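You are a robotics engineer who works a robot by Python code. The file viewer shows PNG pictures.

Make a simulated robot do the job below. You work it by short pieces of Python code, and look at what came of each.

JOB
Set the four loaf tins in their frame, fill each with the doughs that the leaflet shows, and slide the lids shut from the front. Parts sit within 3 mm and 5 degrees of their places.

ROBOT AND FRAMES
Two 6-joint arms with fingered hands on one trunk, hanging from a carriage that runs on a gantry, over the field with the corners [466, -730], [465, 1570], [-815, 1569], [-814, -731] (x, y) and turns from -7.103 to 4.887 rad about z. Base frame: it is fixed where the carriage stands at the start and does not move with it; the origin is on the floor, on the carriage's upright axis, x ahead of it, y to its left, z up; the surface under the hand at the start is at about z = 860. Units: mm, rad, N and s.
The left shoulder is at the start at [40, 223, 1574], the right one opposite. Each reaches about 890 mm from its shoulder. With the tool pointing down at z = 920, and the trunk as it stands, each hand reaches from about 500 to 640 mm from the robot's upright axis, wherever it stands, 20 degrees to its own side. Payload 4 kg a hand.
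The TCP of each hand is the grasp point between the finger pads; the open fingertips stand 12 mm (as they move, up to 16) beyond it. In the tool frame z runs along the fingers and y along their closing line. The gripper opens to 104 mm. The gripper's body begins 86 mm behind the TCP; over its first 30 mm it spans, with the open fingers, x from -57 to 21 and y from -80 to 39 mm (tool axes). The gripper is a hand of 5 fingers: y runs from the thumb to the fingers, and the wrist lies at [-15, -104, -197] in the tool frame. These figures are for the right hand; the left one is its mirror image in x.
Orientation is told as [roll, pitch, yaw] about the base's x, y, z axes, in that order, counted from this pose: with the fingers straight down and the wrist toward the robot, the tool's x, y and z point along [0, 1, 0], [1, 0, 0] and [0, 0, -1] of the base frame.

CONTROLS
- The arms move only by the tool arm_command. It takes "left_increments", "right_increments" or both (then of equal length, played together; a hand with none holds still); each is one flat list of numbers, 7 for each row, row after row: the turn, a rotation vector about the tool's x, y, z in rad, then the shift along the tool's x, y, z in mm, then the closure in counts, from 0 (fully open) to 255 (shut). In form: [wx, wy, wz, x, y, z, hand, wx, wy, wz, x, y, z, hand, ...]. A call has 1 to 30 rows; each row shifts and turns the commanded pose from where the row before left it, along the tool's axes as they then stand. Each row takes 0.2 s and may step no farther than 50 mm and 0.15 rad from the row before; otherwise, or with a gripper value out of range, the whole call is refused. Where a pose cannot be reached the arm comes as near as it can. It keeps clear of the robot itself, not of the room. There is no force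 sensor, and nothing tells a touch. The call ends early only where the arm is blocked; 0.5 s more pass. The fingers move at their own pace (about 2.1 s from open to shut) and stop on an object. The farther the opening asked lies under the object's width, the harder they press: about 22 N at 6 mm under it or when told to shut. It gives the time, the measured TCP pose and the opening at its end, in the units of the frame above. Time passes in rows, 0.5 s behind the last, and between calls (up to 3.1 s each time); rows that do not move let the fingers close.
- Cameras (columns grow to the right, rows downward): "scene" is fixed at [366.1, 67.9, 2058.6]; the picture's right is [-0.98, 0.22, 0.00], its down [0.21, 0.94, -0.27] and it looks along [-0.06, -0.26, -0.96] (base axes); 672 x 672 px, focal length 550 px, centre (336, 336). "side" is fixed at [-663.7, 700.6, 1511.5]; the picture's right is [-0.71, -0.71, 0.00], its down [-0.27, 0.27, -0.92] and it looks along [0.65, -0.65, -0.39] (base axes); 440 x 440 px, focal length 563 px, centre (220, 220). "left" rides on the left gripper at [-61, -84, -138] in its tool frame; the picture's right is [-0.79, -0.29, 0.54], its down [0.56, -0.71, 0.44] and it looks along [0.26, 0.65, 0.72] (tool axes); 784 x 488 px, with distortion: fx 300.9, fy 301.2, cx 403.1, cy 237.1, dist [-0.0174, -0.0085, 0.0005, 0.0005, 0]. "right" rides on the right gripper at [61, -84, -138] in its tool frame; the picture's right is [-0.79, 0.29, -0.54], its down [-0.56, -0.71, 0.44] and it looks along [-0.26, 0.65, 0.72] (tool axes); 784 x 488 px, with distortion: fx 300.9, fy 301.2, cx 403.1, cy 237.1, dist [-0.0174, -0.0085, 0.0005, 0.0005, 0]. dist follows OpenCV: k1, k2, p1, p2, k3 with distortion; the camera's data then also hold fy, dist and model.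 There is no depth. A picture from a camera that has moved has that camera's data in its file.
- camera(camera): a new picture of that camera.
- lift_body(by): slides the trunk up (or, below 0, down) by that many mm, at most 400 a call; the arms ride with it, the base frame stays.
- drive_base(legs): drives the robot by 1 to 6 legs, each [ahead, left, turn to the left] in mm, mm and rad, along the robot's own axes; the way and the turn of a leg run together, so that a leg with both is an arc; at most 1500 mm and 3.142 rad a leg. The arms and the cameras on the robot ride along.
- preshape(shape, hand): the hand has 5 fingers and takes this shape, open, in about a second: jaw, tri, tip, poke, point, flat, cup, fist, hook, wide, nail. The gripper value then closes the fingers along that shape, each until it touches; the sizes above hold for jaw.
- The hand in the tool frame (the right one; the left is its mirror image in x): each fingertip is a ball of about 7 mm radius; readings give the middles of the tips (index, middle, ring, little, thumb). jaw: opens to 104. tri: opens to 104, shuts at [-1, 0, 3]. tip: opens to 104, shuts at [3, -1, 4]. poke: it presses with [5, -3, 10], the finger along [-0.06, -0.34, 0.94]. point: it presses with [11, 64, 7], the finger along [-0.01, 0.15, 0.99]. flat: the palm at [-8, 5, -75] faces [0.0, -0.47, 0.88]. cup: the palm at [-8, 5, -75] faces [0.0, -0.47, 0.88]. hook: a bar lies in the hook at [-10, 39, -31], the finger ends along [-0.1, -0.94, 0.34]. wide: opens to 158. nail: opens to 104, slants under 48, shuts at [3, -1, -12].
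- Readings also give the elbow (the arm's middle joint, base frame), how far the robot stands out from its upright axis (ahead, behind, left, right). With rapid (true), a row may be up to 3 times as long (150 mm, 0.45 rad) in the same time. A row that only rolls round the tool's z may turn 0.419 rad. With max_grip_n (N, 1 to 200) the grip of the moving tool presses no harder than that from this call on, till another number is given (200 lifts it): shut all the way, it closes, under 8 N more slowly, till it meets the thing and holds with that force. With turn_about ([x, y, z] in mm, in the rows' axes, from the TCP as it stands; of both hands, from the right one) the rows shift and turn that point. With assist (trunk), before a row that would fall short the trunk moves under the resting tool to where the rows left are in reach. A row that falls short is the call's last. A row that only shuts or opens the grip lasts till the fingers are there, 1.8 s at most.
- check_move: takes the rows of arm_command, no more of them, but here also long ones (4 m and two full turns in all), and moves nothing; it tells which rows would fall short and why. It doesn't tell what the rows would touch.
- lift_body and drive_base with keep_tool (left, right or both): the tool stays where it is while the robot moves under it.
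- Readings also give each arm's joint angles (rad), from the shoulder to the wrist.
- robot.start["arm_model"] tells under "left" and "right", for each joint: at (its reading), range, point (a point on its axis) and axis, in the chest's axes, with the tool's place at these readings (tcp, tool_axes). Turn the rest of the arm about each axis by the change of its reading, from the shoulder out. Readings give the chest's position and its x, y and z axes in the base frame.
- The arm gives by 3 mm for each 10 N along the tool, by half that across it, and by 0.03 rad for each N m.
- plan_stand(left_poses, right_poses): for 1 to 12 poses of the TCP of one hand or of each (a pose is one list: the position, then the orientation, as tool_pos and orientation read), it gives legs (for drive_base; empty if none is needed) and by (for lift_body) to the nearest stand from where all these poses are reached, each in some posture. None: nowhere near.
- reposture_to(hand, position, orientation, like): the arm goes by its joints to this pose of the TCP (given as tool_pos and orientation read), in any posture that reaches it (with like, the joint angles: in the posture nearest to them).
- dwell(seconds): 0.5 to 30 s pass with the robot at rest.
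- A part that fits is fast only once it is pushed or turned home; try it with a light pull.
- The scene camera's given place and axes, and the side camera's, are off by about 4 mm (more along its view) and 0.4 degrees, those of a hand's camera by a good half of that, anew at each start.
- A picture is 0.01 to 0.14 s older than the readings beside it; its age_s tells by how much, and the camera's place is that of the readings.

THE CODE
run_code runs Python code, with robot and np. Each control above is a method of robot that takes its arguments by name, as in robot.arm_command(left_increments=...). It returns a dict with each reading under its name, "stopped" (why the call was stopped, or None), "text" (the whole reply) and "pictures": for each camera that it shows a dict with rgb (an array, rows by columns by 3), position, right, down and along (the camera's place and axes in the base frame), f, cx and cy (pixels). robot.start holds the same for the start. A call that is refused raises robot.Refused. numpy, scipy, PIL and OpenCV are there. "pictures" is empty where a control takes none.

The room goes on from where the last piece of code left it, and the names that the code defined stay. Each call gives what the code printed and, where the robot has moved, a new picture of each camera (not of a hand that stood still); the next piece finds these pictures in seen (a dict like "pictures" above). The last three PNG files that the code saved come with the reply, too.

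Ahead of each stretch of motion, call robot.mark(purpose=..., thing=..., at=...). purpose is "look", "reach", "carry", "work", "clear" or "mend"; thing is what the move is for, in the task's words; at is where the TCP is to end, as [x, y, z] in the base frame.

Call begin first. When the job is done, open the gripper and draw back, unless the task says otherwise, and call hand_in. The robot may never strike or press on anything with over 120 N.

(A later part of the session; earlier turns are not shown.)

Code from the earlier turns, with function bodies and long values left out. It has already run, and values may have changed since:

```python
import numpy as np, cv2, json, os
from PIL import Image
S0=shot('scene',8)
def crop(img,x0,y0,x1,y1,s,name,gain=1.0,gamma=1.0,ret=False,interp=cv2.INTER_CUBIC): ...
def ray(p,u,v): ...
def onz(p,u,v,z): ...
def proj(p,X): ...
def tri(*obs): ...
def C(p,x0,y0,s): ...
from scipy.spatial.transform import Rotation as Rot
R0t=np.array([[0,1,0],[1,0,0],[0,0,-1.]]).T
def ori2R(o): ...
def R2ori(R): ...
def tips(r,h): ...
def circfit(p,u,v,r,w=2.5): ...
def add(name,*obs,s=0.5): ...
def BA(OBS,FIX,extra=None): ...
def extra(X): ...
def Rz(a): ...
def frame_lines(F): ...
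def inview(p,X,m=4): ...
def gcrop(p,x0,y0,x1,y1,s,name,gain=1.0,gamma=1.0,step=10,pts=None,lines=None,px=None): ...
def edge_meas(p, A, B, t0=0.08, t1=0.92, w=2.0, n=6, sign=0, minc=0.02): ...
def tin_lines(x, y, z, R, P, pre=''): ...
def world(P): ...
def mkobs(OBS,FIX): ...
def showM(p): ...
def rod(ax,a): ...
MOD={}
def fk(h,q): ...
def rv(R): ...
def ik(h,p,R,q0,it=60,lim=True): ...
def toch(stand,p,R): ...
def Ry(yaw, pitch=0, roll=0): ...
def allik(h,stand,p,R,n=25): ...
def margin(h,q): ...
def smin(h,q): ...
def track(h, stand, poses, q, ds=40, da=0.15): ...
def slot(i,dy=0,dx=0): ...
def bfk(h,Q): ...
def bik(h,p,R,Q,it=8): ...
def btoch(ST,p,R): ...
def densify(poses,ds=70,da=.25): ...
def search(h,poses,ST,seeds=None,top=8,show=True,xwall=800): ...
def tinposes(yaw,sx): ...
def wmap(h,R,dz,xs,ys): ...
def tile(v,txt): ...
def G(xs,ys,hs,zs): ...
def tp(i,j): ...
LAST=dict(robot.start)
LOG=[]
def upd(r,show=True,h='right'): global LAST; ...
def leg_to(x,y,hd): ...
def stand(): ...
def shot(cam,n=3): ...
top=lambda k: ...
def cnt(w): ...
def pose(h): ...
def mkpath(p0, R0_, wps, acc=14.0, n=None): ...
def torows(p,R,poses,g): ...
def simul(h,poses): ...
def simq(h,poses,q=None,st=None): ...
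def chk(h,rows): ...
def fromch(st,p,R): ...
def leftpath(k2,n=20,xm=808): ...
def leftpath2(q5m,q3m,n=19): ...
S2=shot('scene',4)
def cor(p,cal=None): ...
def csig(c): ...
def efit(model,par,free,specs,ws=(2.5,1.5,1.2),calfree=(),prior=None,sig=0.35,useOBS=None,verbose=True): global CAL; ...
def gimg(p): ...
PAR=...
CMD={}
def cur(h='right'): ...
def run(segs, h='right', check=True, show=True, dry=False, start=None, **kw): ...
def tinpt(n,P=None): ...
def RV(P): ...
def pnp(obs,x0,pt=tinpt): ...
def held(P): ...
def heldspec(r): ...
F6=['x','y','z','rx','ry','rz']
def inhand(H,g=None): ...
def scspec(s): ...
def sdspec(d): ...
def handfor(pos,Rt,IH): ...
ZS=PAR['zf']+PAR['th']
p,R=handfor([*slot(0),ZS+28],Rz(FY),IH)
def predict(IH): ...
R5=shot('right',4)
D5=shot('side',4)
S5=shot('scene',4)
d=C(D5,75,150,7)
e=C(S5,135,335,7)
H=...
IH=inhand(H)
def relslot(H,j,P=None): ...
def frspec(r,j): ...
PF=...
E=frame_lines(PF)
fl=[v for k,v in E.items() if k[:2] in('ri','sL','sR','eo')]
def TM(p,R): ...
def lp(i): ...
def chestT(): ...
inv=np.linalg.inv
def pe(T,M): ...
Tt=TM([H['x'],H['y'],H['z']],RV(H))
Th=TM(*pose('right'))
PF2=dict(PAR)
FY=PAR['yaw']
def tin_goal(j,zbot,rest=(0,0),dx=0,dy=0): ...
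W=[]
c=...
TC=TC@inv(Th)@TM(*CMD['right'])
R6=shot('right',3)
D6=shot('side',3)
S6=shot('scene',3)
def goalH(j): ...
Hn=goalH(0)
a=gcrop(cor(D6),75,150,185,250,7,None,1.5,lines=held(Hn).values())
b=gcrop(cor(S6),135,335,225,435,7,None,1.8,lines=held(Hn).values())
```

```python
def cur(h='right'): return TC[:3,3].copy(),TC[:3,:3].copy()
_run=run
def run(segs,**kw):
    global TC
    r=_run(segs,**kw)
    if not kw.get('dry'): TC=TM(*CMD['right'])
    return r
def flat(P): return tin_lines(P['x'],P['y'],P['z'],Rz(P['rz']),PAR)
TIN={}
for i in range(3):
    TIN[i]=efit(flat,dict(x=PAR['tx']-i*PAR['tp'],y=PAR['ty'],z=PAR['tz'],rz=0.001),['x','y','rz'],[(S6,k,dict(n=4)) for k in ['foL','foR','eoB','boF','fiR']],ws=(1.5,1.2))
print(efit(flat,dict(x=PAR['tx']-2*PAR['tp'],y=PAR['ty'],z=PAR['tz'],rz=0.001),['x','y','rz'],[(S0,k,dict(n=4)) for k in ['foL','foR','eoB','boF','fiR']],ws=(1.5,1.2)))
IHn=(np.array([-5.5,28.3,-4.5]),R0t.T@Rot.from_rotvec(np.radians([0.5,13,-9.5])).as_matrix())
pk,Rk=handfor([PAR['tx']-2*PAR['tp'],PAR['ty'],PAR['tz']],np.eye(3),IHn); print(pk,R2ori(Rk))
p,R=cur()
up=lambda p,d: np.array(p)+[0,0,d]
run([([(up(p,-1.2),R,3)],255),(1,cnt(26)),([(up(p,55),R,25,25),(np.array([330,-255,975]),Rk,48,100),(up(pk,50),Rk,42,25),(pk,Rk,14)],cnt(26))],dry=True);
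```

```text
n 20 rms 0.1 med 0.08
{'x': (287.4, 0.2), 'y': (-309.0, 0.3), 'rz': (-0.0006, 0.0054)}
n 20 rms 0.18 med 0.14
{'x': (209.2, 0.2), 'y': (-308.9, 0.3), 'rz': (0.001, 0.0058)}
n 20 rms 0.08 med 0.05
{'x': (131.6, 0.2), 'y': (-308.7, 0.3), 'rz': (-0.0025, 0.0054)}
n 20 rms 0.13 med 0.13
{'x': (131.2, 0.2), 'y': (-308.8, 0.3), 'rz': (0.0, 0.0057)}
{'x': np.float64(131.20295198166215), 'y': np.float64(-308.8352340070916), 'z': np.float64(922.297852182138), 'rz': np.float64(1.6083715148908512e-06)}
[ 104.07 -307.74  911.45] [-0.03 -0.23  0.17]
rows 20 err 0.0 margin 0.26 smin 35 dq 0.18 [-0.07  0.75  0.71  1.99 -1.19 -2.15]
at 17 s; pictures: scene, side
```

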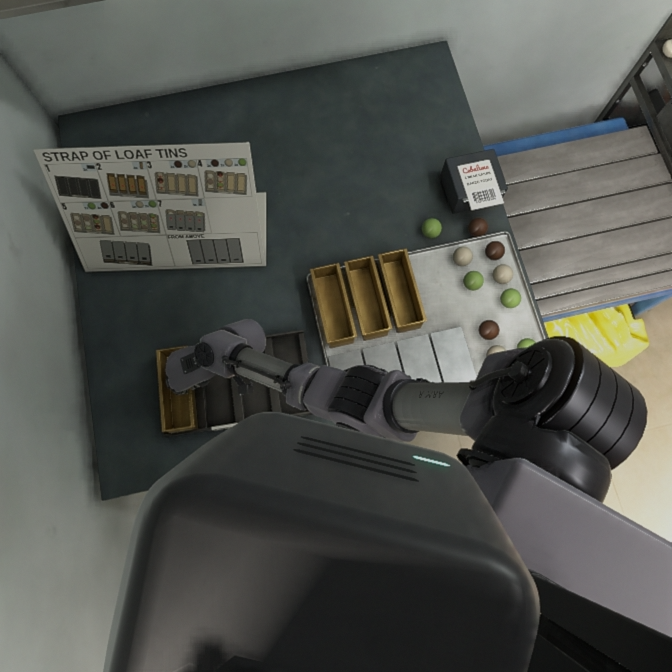

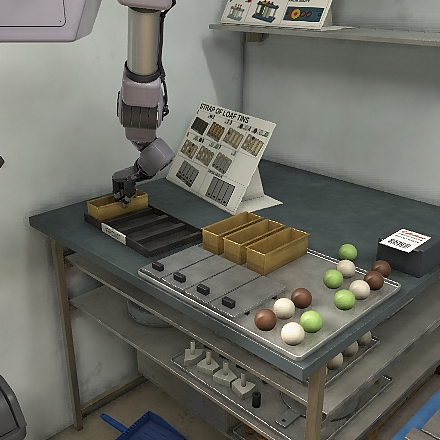

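```python
robot.mark(purpose='clear',thing='loaf tin',at=up(p,-1.2).round(1).tolist())
run([([(up(p,-1.2),R,3)],255),(1,cnt(26))],check=False)
p,R=cur()
robot.mark(purpose='reach',thing='loaf tin',at=pk.round(1).tolist())
run([([(up(p,55),R,25,25),(np.array([330,-255,975]),Rk,48,100),(up(pk,50),Rk,42,25),(pk,Rk,14)],cnt(26)),(1,255)],check=False)
print(LAST['right_fingertips']); R7=shot('right',2); S7=shot('scene',3); D7=shot('side',3)
robot.mark(purpose='carry',thing='loaf tin',at=[*slot(1,0,-27).round(1).tolist(),915])
run([([(up(pk,76),Rk,22)],255)],check=False)
R8=shot('right',3); S8=shot('scene',3); D8=shot('side',3); H=predict(IHn)
gcrop(cor(R8),230,120,550,410,4,'a.png',1.3,step=20,lines=held(H).values());
a=gcrop(cor(D8),235,175,330,265,8,None,1.3,lines=held(H).values()); b=gcrop(cor(S8),360,225,440,325,7.2,None,1.3,lines=held(H).values()); Image.fromarray(np.hstack([a,b[:720]])).save('b.png')
a=gcrop(cor(D8),75,150,185,250,7,None,1.5,lines=held(Hn).values()); b=gcrop(cor(S8),135,335,225,435,7,None,1.8); Image.fromarray(np.hstack([a,b])).save('c.png')
```

```text
rows 2 err 0.0 margin 0.28 smin 54 dq 0.02 [ 0.4  -0.12  0.78  0.8  -0.69 -1.36]
t 18.2 stop None | right [625.2, -196.5, 913.7] [-0.037, -0.222, 0.106] w 24.5 | base [278.2, 240.4, -0.755]
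  off target [ 0.45 -0.02 -1.07] [6.63 2.28 2.99]
rows 19 err 0.0 margin 0.26 smin 35 dq 0.18 [-0.07  0.75  0.71  1.99 -1.19 -2.15]
t 23.9 stop None | right [103.8, -306.7, 910.2] [-0.031, -0.222, 0.17] w 0.0 | base [278.2, 240.4, -0.755]
  off target [-0.27  1.04 -1.25] [-3.4   2.56 -0.35]
[[5.7, 8.1, 4.0], [-10.1, 4.9, 4.9], [-25.8, 2.2, 0.7], [-44.1, 3.4, -12.2], [0.1, -6.5, 2.9]]
rows 5 err 0.0 margin 0.62 smin 45 dq 0.15 [-0.44  0.98  1.22  2.24 -0.97 -1.94]
t 25.3 stop None | right [102.2, -305.5, 985.9] [-0.029, -0.22, 0.169] w 0.0 | base [278.2, 240.4, -0.755]
  off target [-1.87  2.24 -1.55] [-1.81  4.86 -0.91]
at 25 s; pictures: scene, right, side, a.png, b.png, c.png
```

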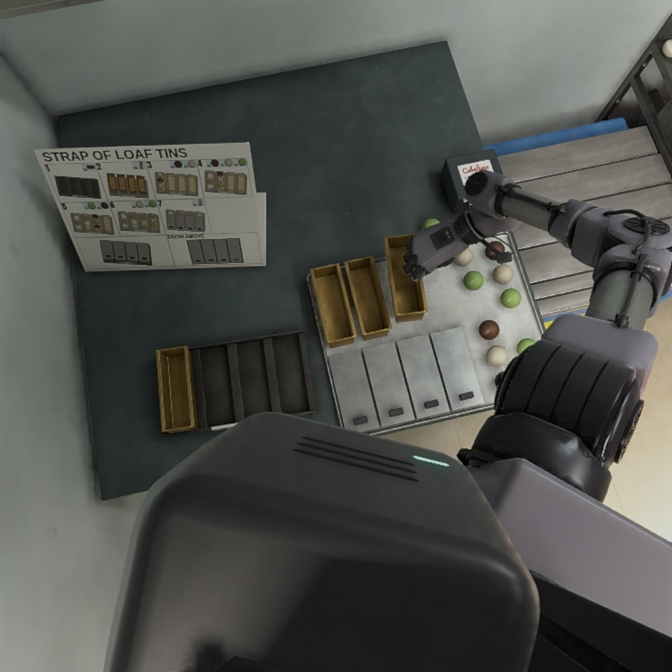

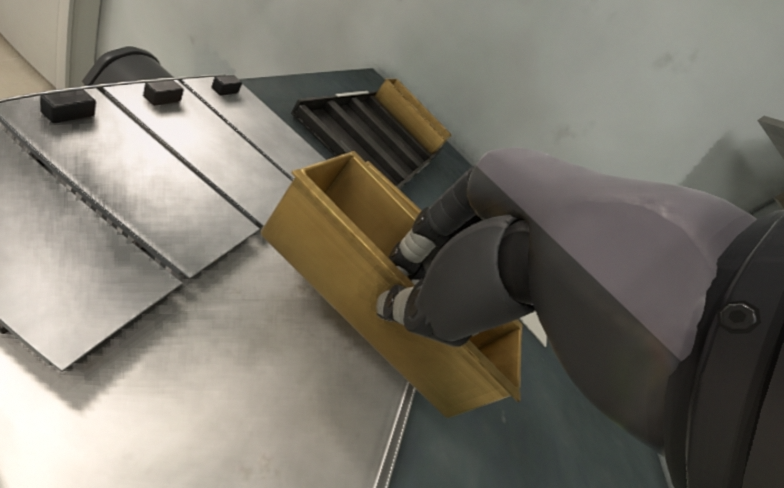

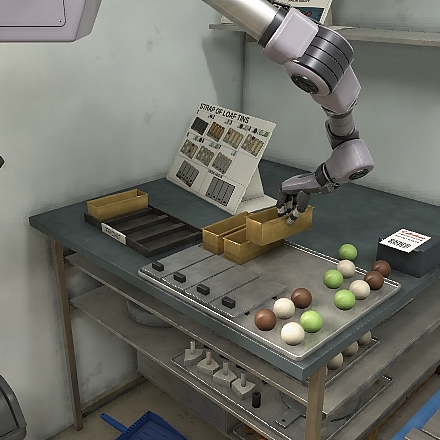

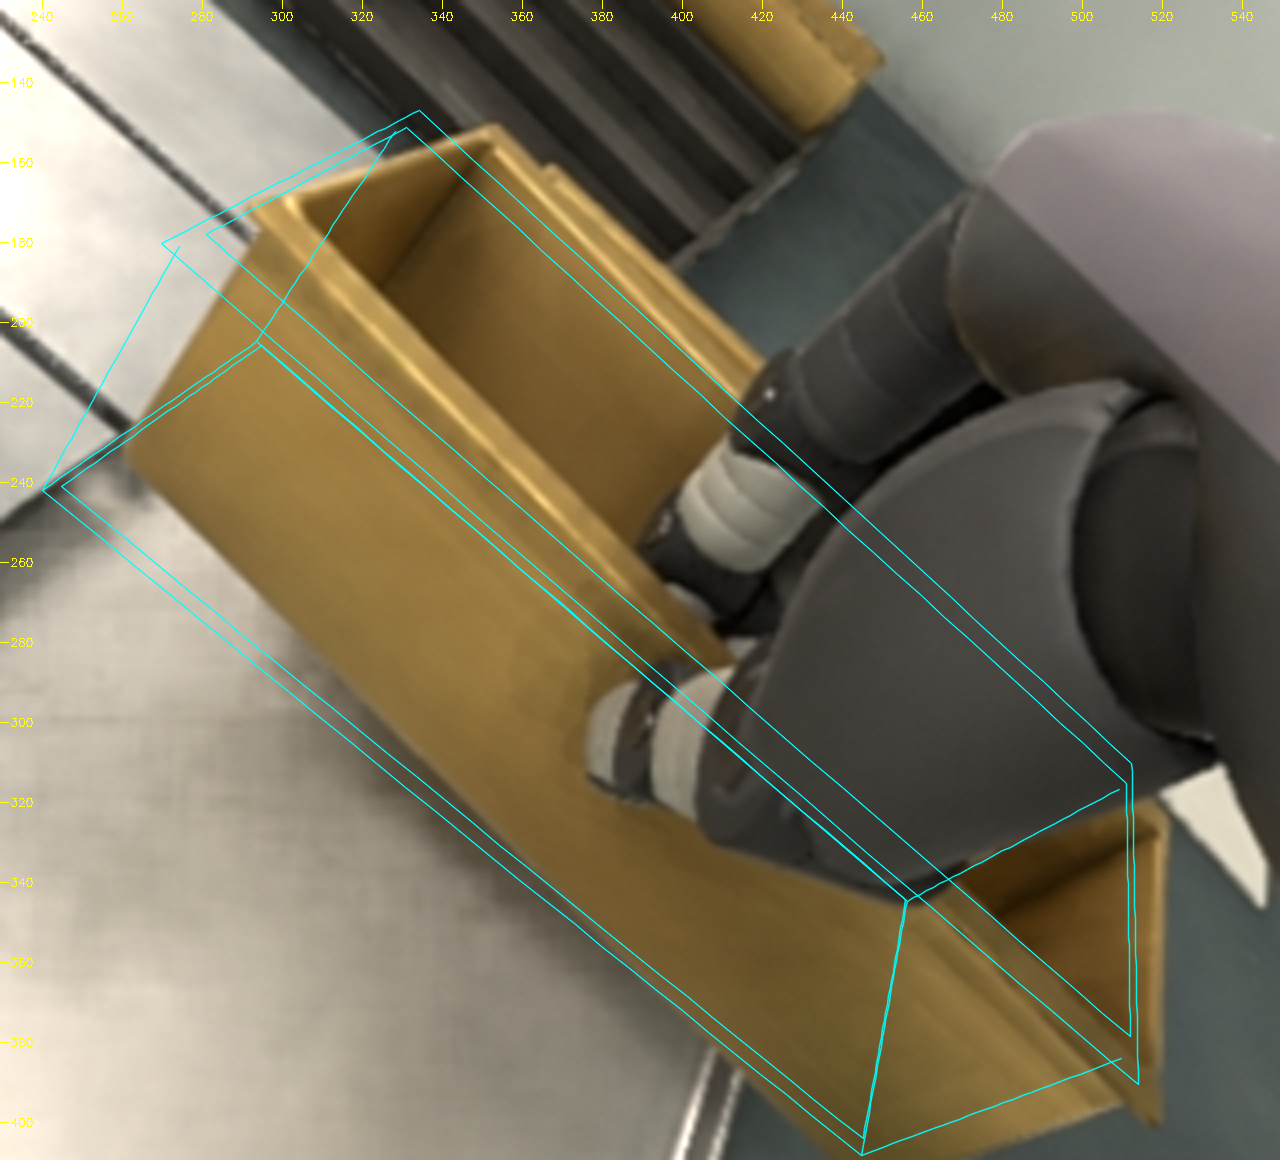

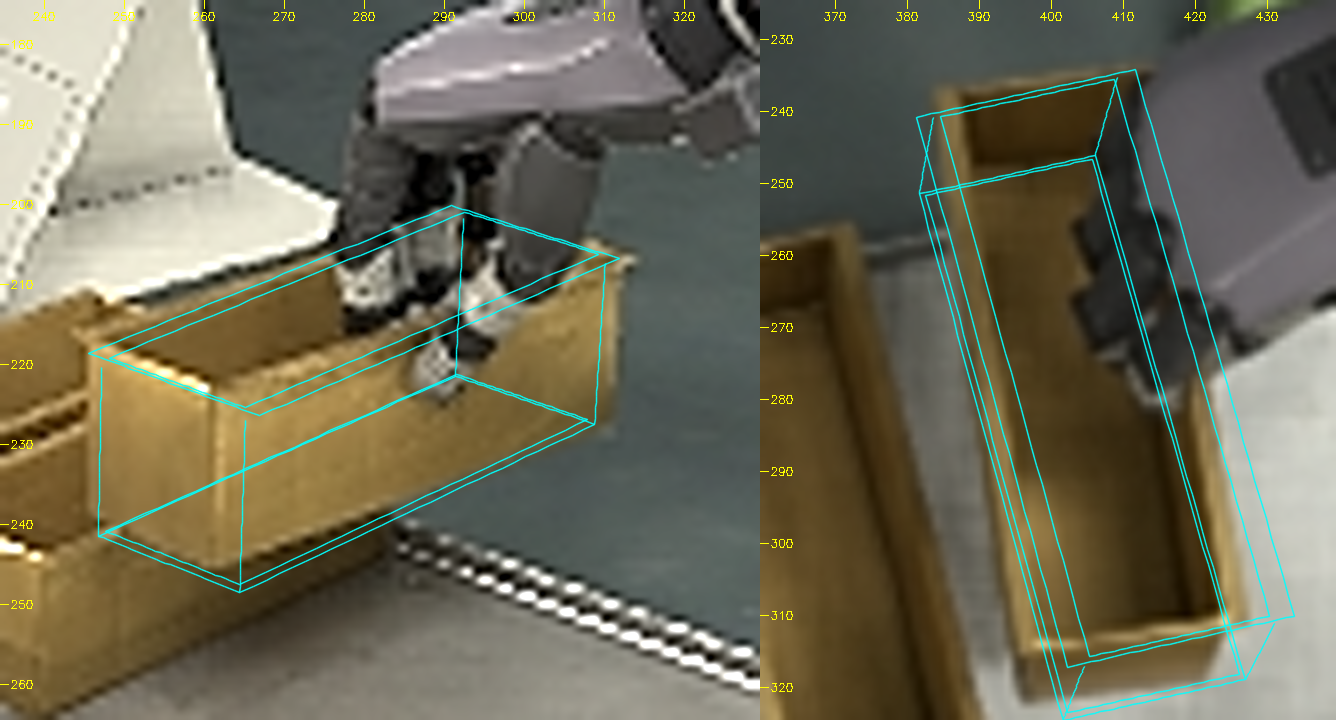

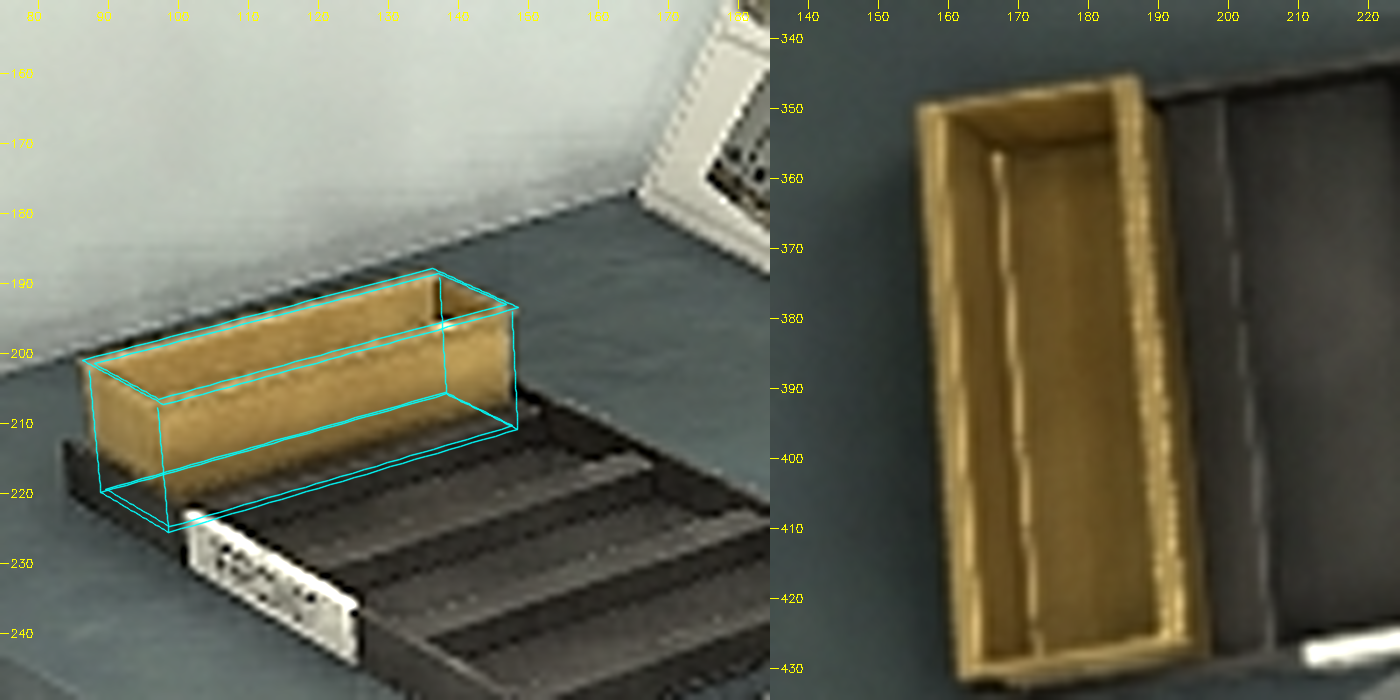

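```python
c=C(R8,230,120,4); d=C(D8,235,175,8); e=C(S8,360,225,7.2)
H=pnp([('FR',c(245,205)),('FL',c(497,124)),('BR',c(1162,1128)),('FRb',c(122,455)),('BR',d(638,259)),('FRb',d(225,570)),('BRb',d(612,430)),('BL',e(932-760,91)),('FR',e(1248-760,618)),('FL',e(1005-760,652))],[H[k] for k in F6])
H=efit(held,H,F6,heldspec(R8)+scspec(S8),ws=(2,1.3)); IH=inhand(H); IH2a=IH
for i in range(2): efit(flat,dict(x=PAR['tx']-i*PAR['tp'],y=PAR['ty'],z=PAR['tz'],rz=0.001),['x','y','rz'],[(S8,k,dict(n=4)) for k in ['foL','foR','eoB','boF','fiR']],ws=(1.5,1.2))
def fitseated(j,S,D=None,R=None):
    sp=[(S,k,dict(n=4)) for k in ['foL','eoB','fiR']]+[(S,'eoF',dict(n=3))]
    if D is not None: sp+=[(D,'foL',dict(w=.7)),(D,'eoB',dict(n=2,w=.7))]
    P=efit(flat,dict(x=slot(j)[0],y=slot(j)[1],z=ZS,rz=FY),['x','y','rz']+(['z'] if D is not None else []),sp,ws=(1.5,1.2)); print(' slot',j,Rz(-FY)@[P['x']-slot(j)[0],P['y']-slot(j)[1],P['z']],np.degrees(P['rz']-FY)); return P
fitseated(0,S8,D8)
p,R=handfor([*slot(1),ZS+34],Rz(FY),IH); print(p,R2ori(R))
def mid(Ra,Rb,f): return Ra@Rot.from_rotvec(f*rv(Ra.T@Rb)).as_matrix()
segs=[([([330,-245,990],R,42,70),(p+[-4,0,22],R,35,30),(p,R,14)],255)]
run(segs,dry=True);
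```

```text
pnp [ 132.46 -311.39  998.83] [-0.48  0.96 -6.89] res [ 0.1  0.5  0.6  0.3 -0.4 -0.5 -1.  -0.3  0.1 -0.7 -1.6  0.   0.7 -1.2  0.3 -1.3 -0.2  0.   1.2 -1.2]
n 44 rms 0.54 med 0.25
{'x': (132.7, 0.1), 'y': (-312.3, 0.2), 'z': (998.6, 0.1), 'rx': (0.0074, 0.003), 'ry': (0.0141, 0.0029), 'rz': (-0.1025, 0.0028)}
in hand [-11.98  30.97  -5.75] [  0.42  13.52 -15.36]
n 20 rms 0.11 med 0.09
{'x': (287.4, 0.2), 'y': (-309.0, 0.3), 'rz': (-0.0006, 0.0054)}
n 18 rms 0.12 med 0.1
{'x': (209.8, 0.2), 'y': (-308.8, 0.4), 'rz': (0.002, 0.0056)}
n 23 rms 0.2 med 0.1
{'x': (653.2, 0.3), 'y': (-200.5, 0.4), 'rz': (-0.0747, 0.0062), 'z': (924.3, 0.5)}
 slot 0 [  0.82  -0.74 924.31] -0.2665091019724913
[ 542.11 -188.43  946.31] [-0.04 -0.23  0.2 ]
rows 15 err 0.0 margin 0.37 smin 73 dq 0.18 [ 0.13 -0.03  1.29  0.8  -0.97 -1.29]
at 25 s; pictures: scene, side
```

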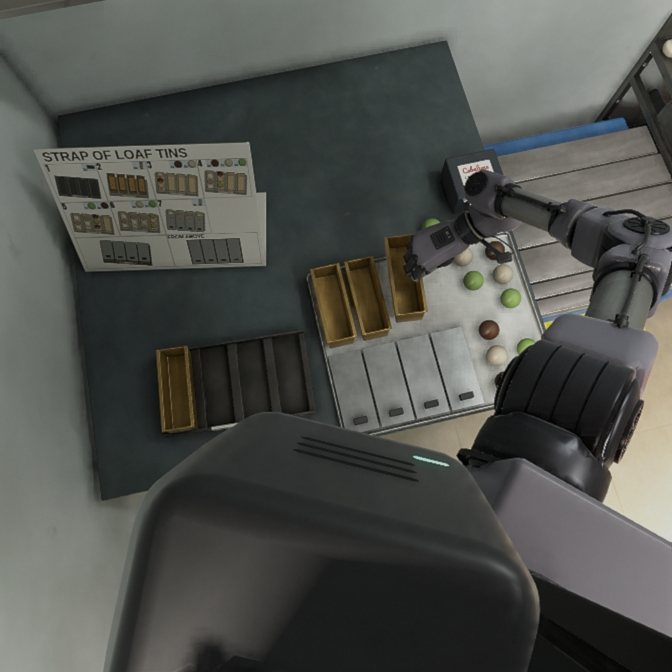

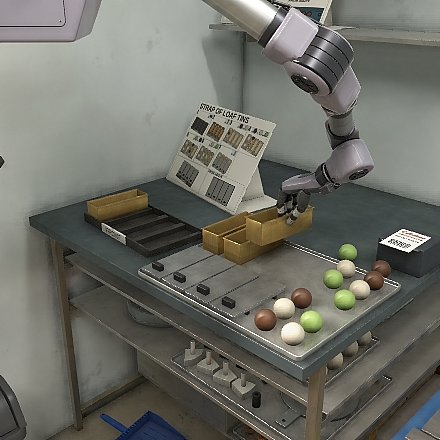

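```python
run(segs,check=False)
def meas_held(IH,big=False,name='a.png'):
    global Rv,Sv,Dv
    Rv=shot('right',3); Sv=shot('scene',3); Dv=shot('side',3); H=predict(IH)
    H=efit(held,H,F6,heldspec(Rv),ws=(6,4,2.5,1.5) if big else (4,2.5,1.5),verbose=False,prior={k:(H[k],s) for k,s in zip(F6,[2,2,4,.04,.05,.03])})
    H=efit(held,H,F6,heldspec(Rv)+[(Sv,'foL'),(Sv,'eoF',dict(n=3)),(Dv,'boR',dict(w=.8))],ws=(1.8,1.3)); return H
def showheld(H,j):
    E=frame_lines(PAR); fl=[v for k,v in E.items() if k[:2] in('ri','sL','sR','eo')]
    gcrop(cor(Rv),130,60,560,488,3,'a.png',1.6,.8,step=20,lines=list(held(H).values())+fl);
    u,v=proj(cor(Dv),[H['x'],H['y'],H['z']-20])[0].astype(int); u2,v2=proj(cor(Sv),[H['x'],H['y'],H['z']])[0].astype(int)
    a=gcrop(cor(Dv),u-50,v-45,u+50,v+55,7,None,1.5,lines=held(H).values()); b=gcrop(cor(Sv),u2-45,v2-50,u2+45,v2+50,7,None,1.8,lines=held(H).values()); Image.fromarray(np.hstack([a,b])).save('b.png')
H=meas_held(IH); IH=inhand(H); relslot(H,1); showheld(H,1)
```

```text
rows 15 err 0.0 margin 0.37 smin 73 dq 0.18 [ 0.13 -0.03  1.29  0.8  -0.97 -1.29]
t 28.8 stop None | right [541.3, -188.1, 946.0] [-0.04, -0.236, 0.203] w 0.0 | base [278.2, 240.4, -0.755]
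  off target [-0.81  0.33 -0.31] [ 0.35 -3.85 -0.98]
n 44 rms 0.32 med 0.24
{'x': (571.2, 0.2), 'y': (-191.7, 0.2), 'z': (958.5, 0.2), 'rx': (-0.0095, 0.0041), 'ry': (-0.0028, 0.003), 'rz': (-0.0814, 0.004)}
in hand [-9.81 30.71 -5.03] [ -0.21  13.65 -15.88]
rim centre [ -1.52   2.28 958.45] bottom centre [ -1.35   1.73 900.44] deg [-0.54 -0.18 -0.65]
at 29 s; pictures: scene, right, side, a.png, b.png
```

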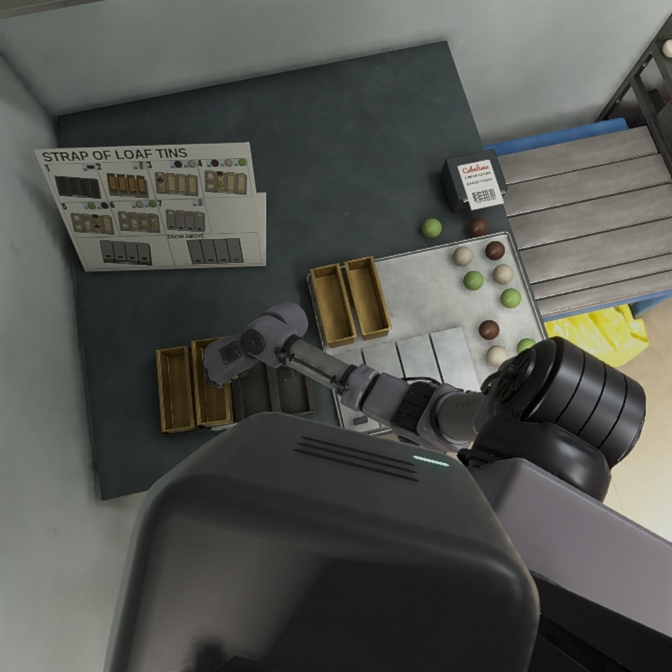

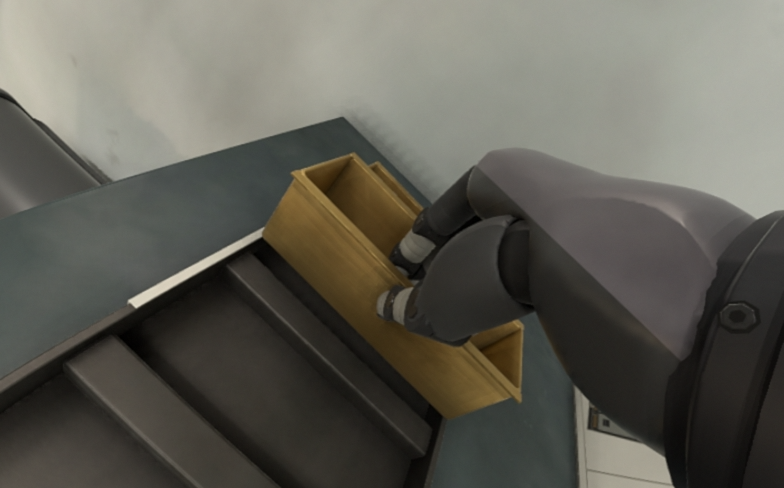

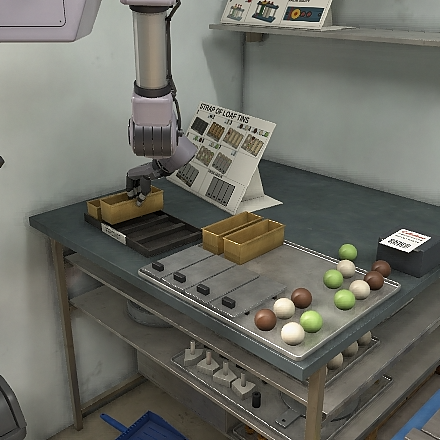

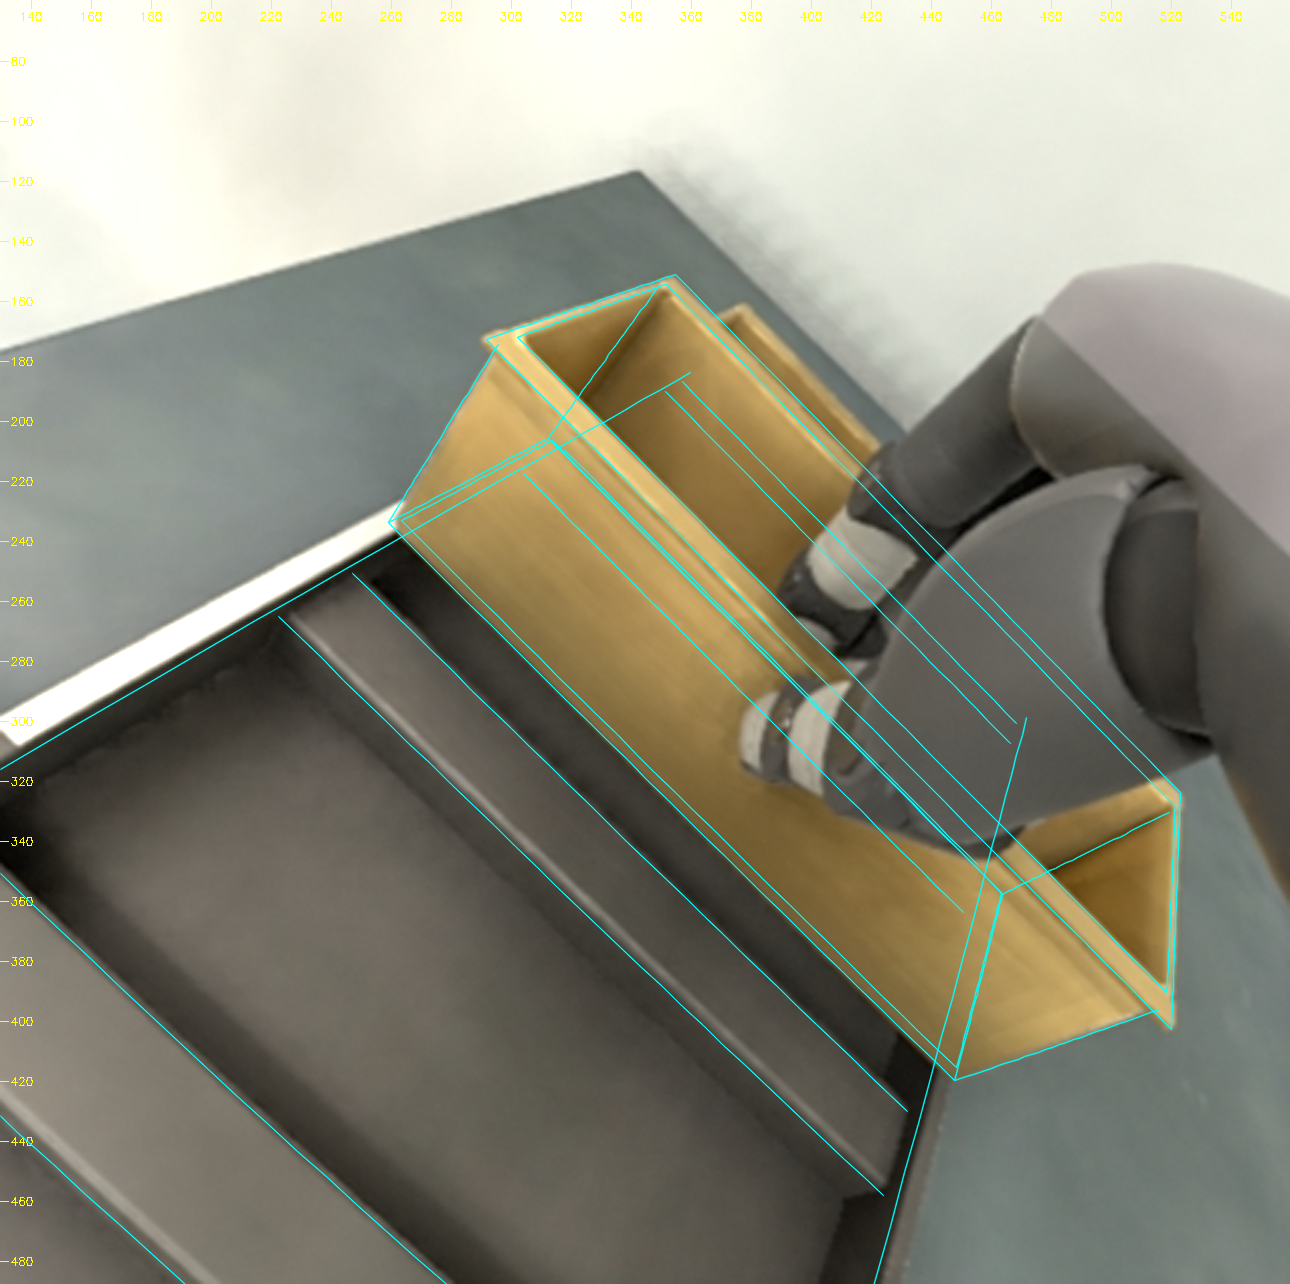

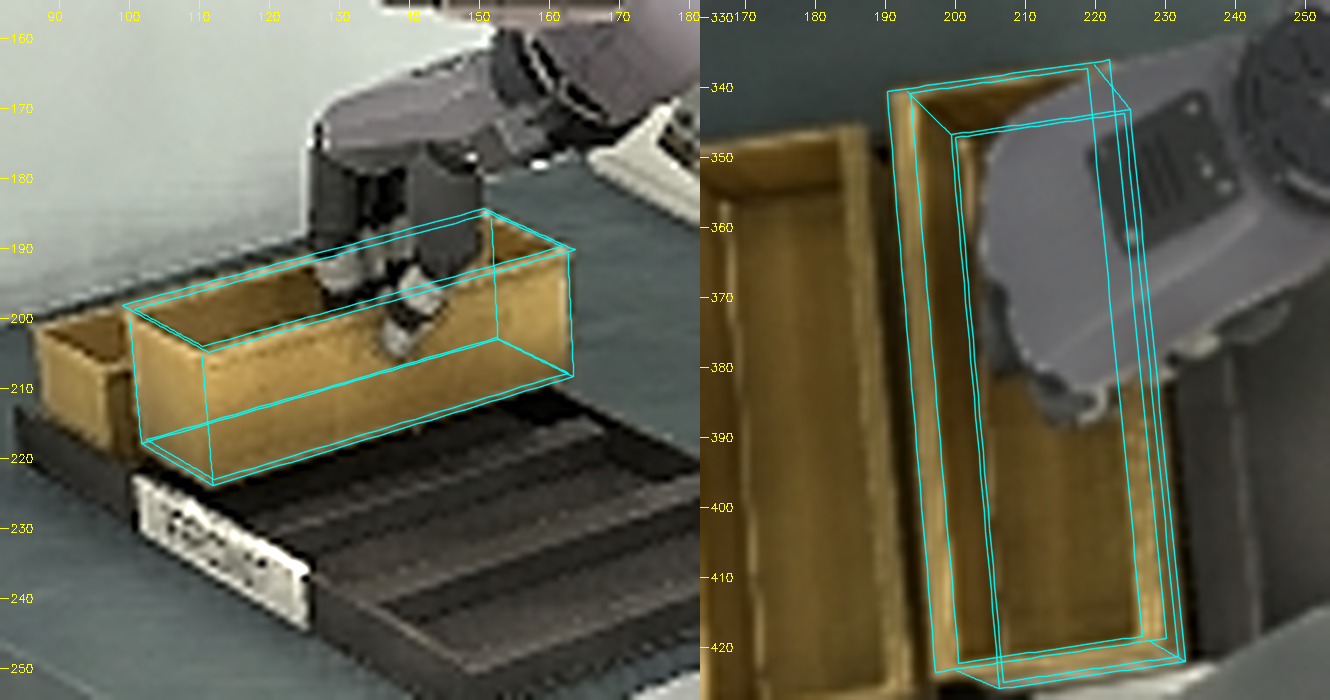

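```python
efit(frame_lines,PAR,['cx','cy','yaw'],[(S8,k) for k in ['sL1','sR1','sL2','sR2','sL3','sR3','eoR']]+[(S8,'riB',dict(t1=.7))],ws=(1.5,1.2))
efit(frame_lines,PAR,['cx','cy','yaw'],[(S2,k) for k in ['sL1','sR1','sL2','sR2','sL3','sR3','eoR']]+[(S2,'riB',dict(t1=.7))],ws=(1.5,1.2))
def frsp(r,j):
    a=(163+(1.5-j)*80-45)/326
    sp=[(r,'riF',dict(t0=max(.01,a-.4),t1=a,n=8)),(r,'riB',dict(t0=max(.01,a-.15),t1=a,n=4)),(r,'sR%d'%j)]
    for k in (j+1,j+2):
        if k<4: sp+=[(r,'sL%d'%k),(r,'sR%d'%k)]
    if j>=2: sp+=[(r,'eoR')]
    return sp
PF=efit(frame_lines,PAR,['cx','cy','yaw','zt','zd'],frsp(Rv,1),ws=(5,3,1.5),prior=dict(zt=(887,1),zd=(882,1)))
Hh=efit(held,H,F6,heldspec(Rv)+[(Rv,'foL',dict(t0=.6,t1=.97,n=4))],ws=(1.5,)); relslot(Hh,1,PF); relslot(H,1,PF)
E=frame_lines(PF); fl=[v for k,v in E.items() if k[:2] in('ri','sL','sR','eo')]
gcrop(cor(Rv),130,60,560,488,3,'a.png',1.6,.8,step=20,lines=list(held(Hh).values())+fl,px=[m[3] for m in efit.M]);
p_,R_=pose('right'); print(Rv['position']-(p_+R_@[61,-84,-138]))
```

```text
n 48 rms 0.17 med 0.09
{'cx': (532.6, 0.1), 'cy': (-191.4, 0.3), 'yaw': (-0.0689, 0.0026)}
n 48 rms 0.14 med 0.09
{'cx': (532.7, 0.1), 'cy': (-191.4, 0.3), 'yaw': (-0.0688, 0.0026)}
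n 24 rms 0.51 med 0.4
{'cx': (534.0, 0.2), 'cy': (-190.6, 0.1), 'yaw': (-0.0667, 0.0017), 'zt': (889.7, 0.3), 'zd': (881.5, 0.3)}
n 33 rms 0.34 med 0.15
{'x': (571.7, 0.2), 'y': (-191.0, 0.2), 'z': (958.2, 0.1), 'rx': (-0.0212, 0.0036), 'ry': (0.0034, 0.002), 'rz': (-0.0912, 0.0039)}
rim centre [ -2.35   2.08 958.15] bottom centre [ -2.52   0.85 900.15] deg [-1.22  0.15 -1.4 ]
rim centre [ -2.77   1.31 958.45] bottom centre [ -2.59   0.77 900.44] deg [-0.54 -0.18 -0.84]
[ 2.12  1.85 -0.36]
at 29 s; pictures: a.png
```

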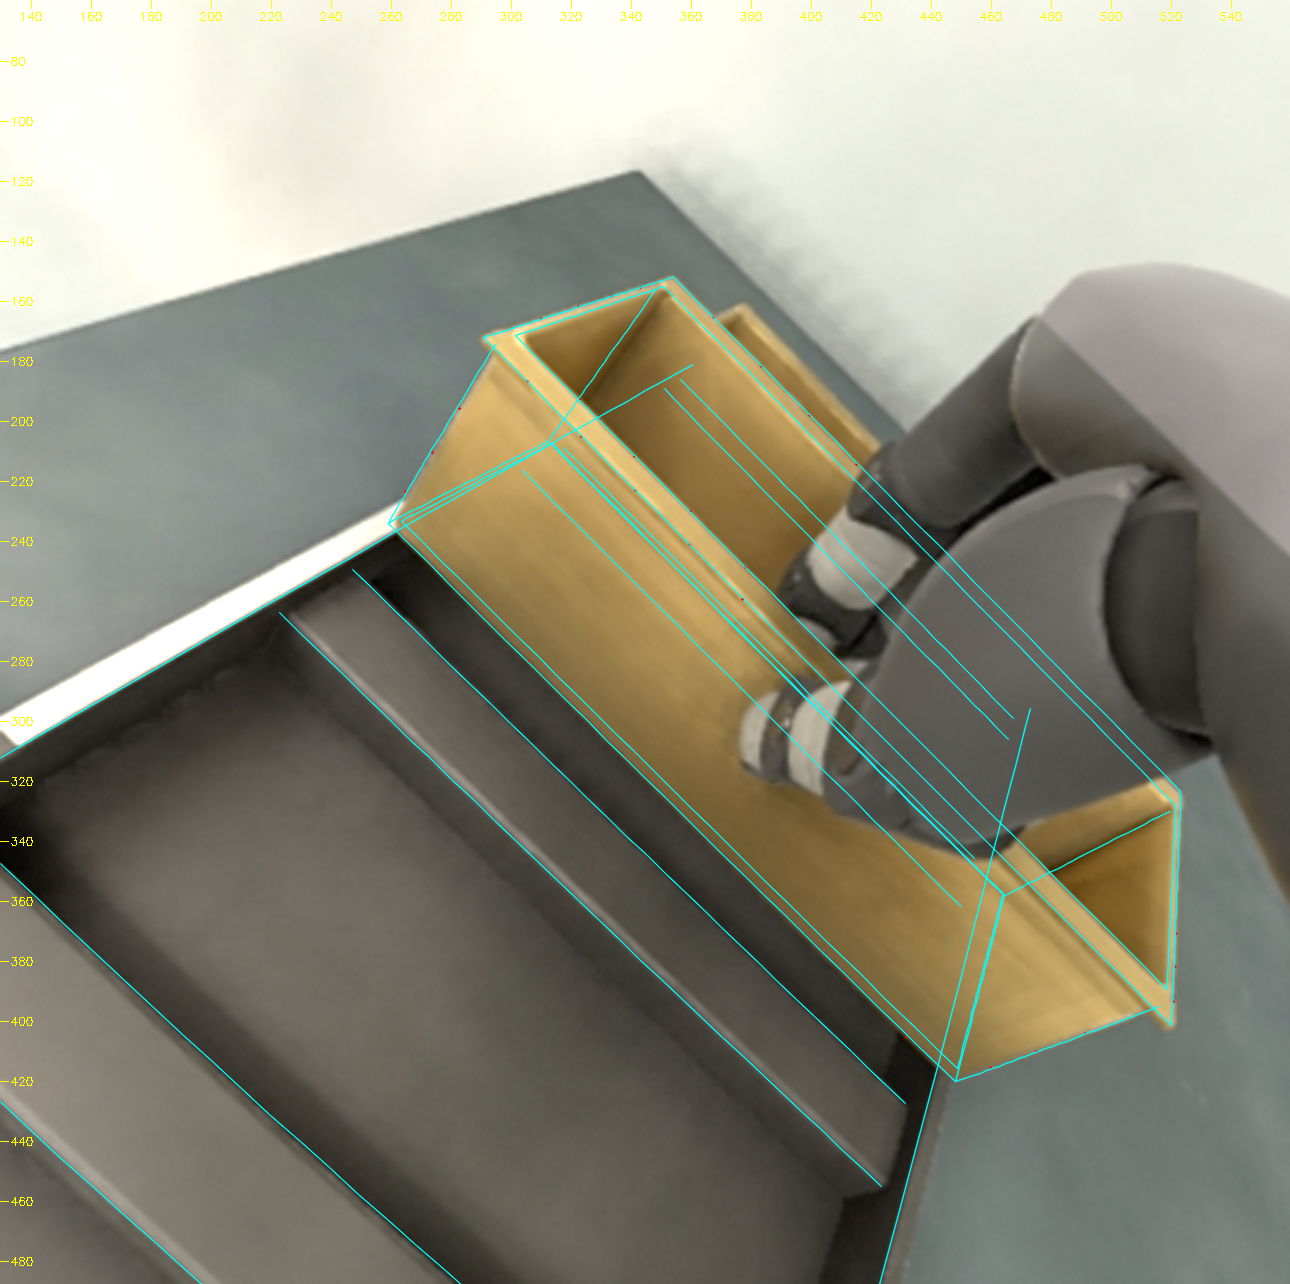

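```python
def lower(j,b,deg,zend=866.0):
    # b: measured bottom centre relative to slot j, deg: measured rotation relative to the slot
    Rr=Rot.from_rotvec(np.radians(deg)).as_matrix(); Rt=Rz(FY)@Rr
    Tt=TM(np.array([*slot(j,b[1],b[0]),b[2]])+Rt@[0,0,PAR['th']],Rt); W=[]
    for zb,v,c in [(892,7,3),(zend,8,0)]:
        M=tin_goal(j,zb)@inv(Tt)@TC; W.append((M[:3,3],M[:3,:3],v,c))
    run([(W,255)],check=False)
    global Rv,Sv,Dv
    Rv=shot('right',2); Sv=shot('scene',3); Dv=shot('side',3); showheld(goalH(j),j)
lower(1,(-2.0,1.2,900.3),(-.7,0,-.9))
```

```text
rows 5 err 0.0 margin 0.38 smin 81 dq 0.05 [ 0.21 -0.01  1.08  0.9  -0.9  -1.42]
t 30.2 stop None | right [543.7, -190.8, 912.2] [-0.027, -0.239, 0.214] w 0.0 | base [278.2, 240.4, -0.755]
  off target [-0.22 -0.03  0.17] [ 1.19 -3.28 -2.67]
at 30 s; pictures: scene, right, side, a.png, b.png
```

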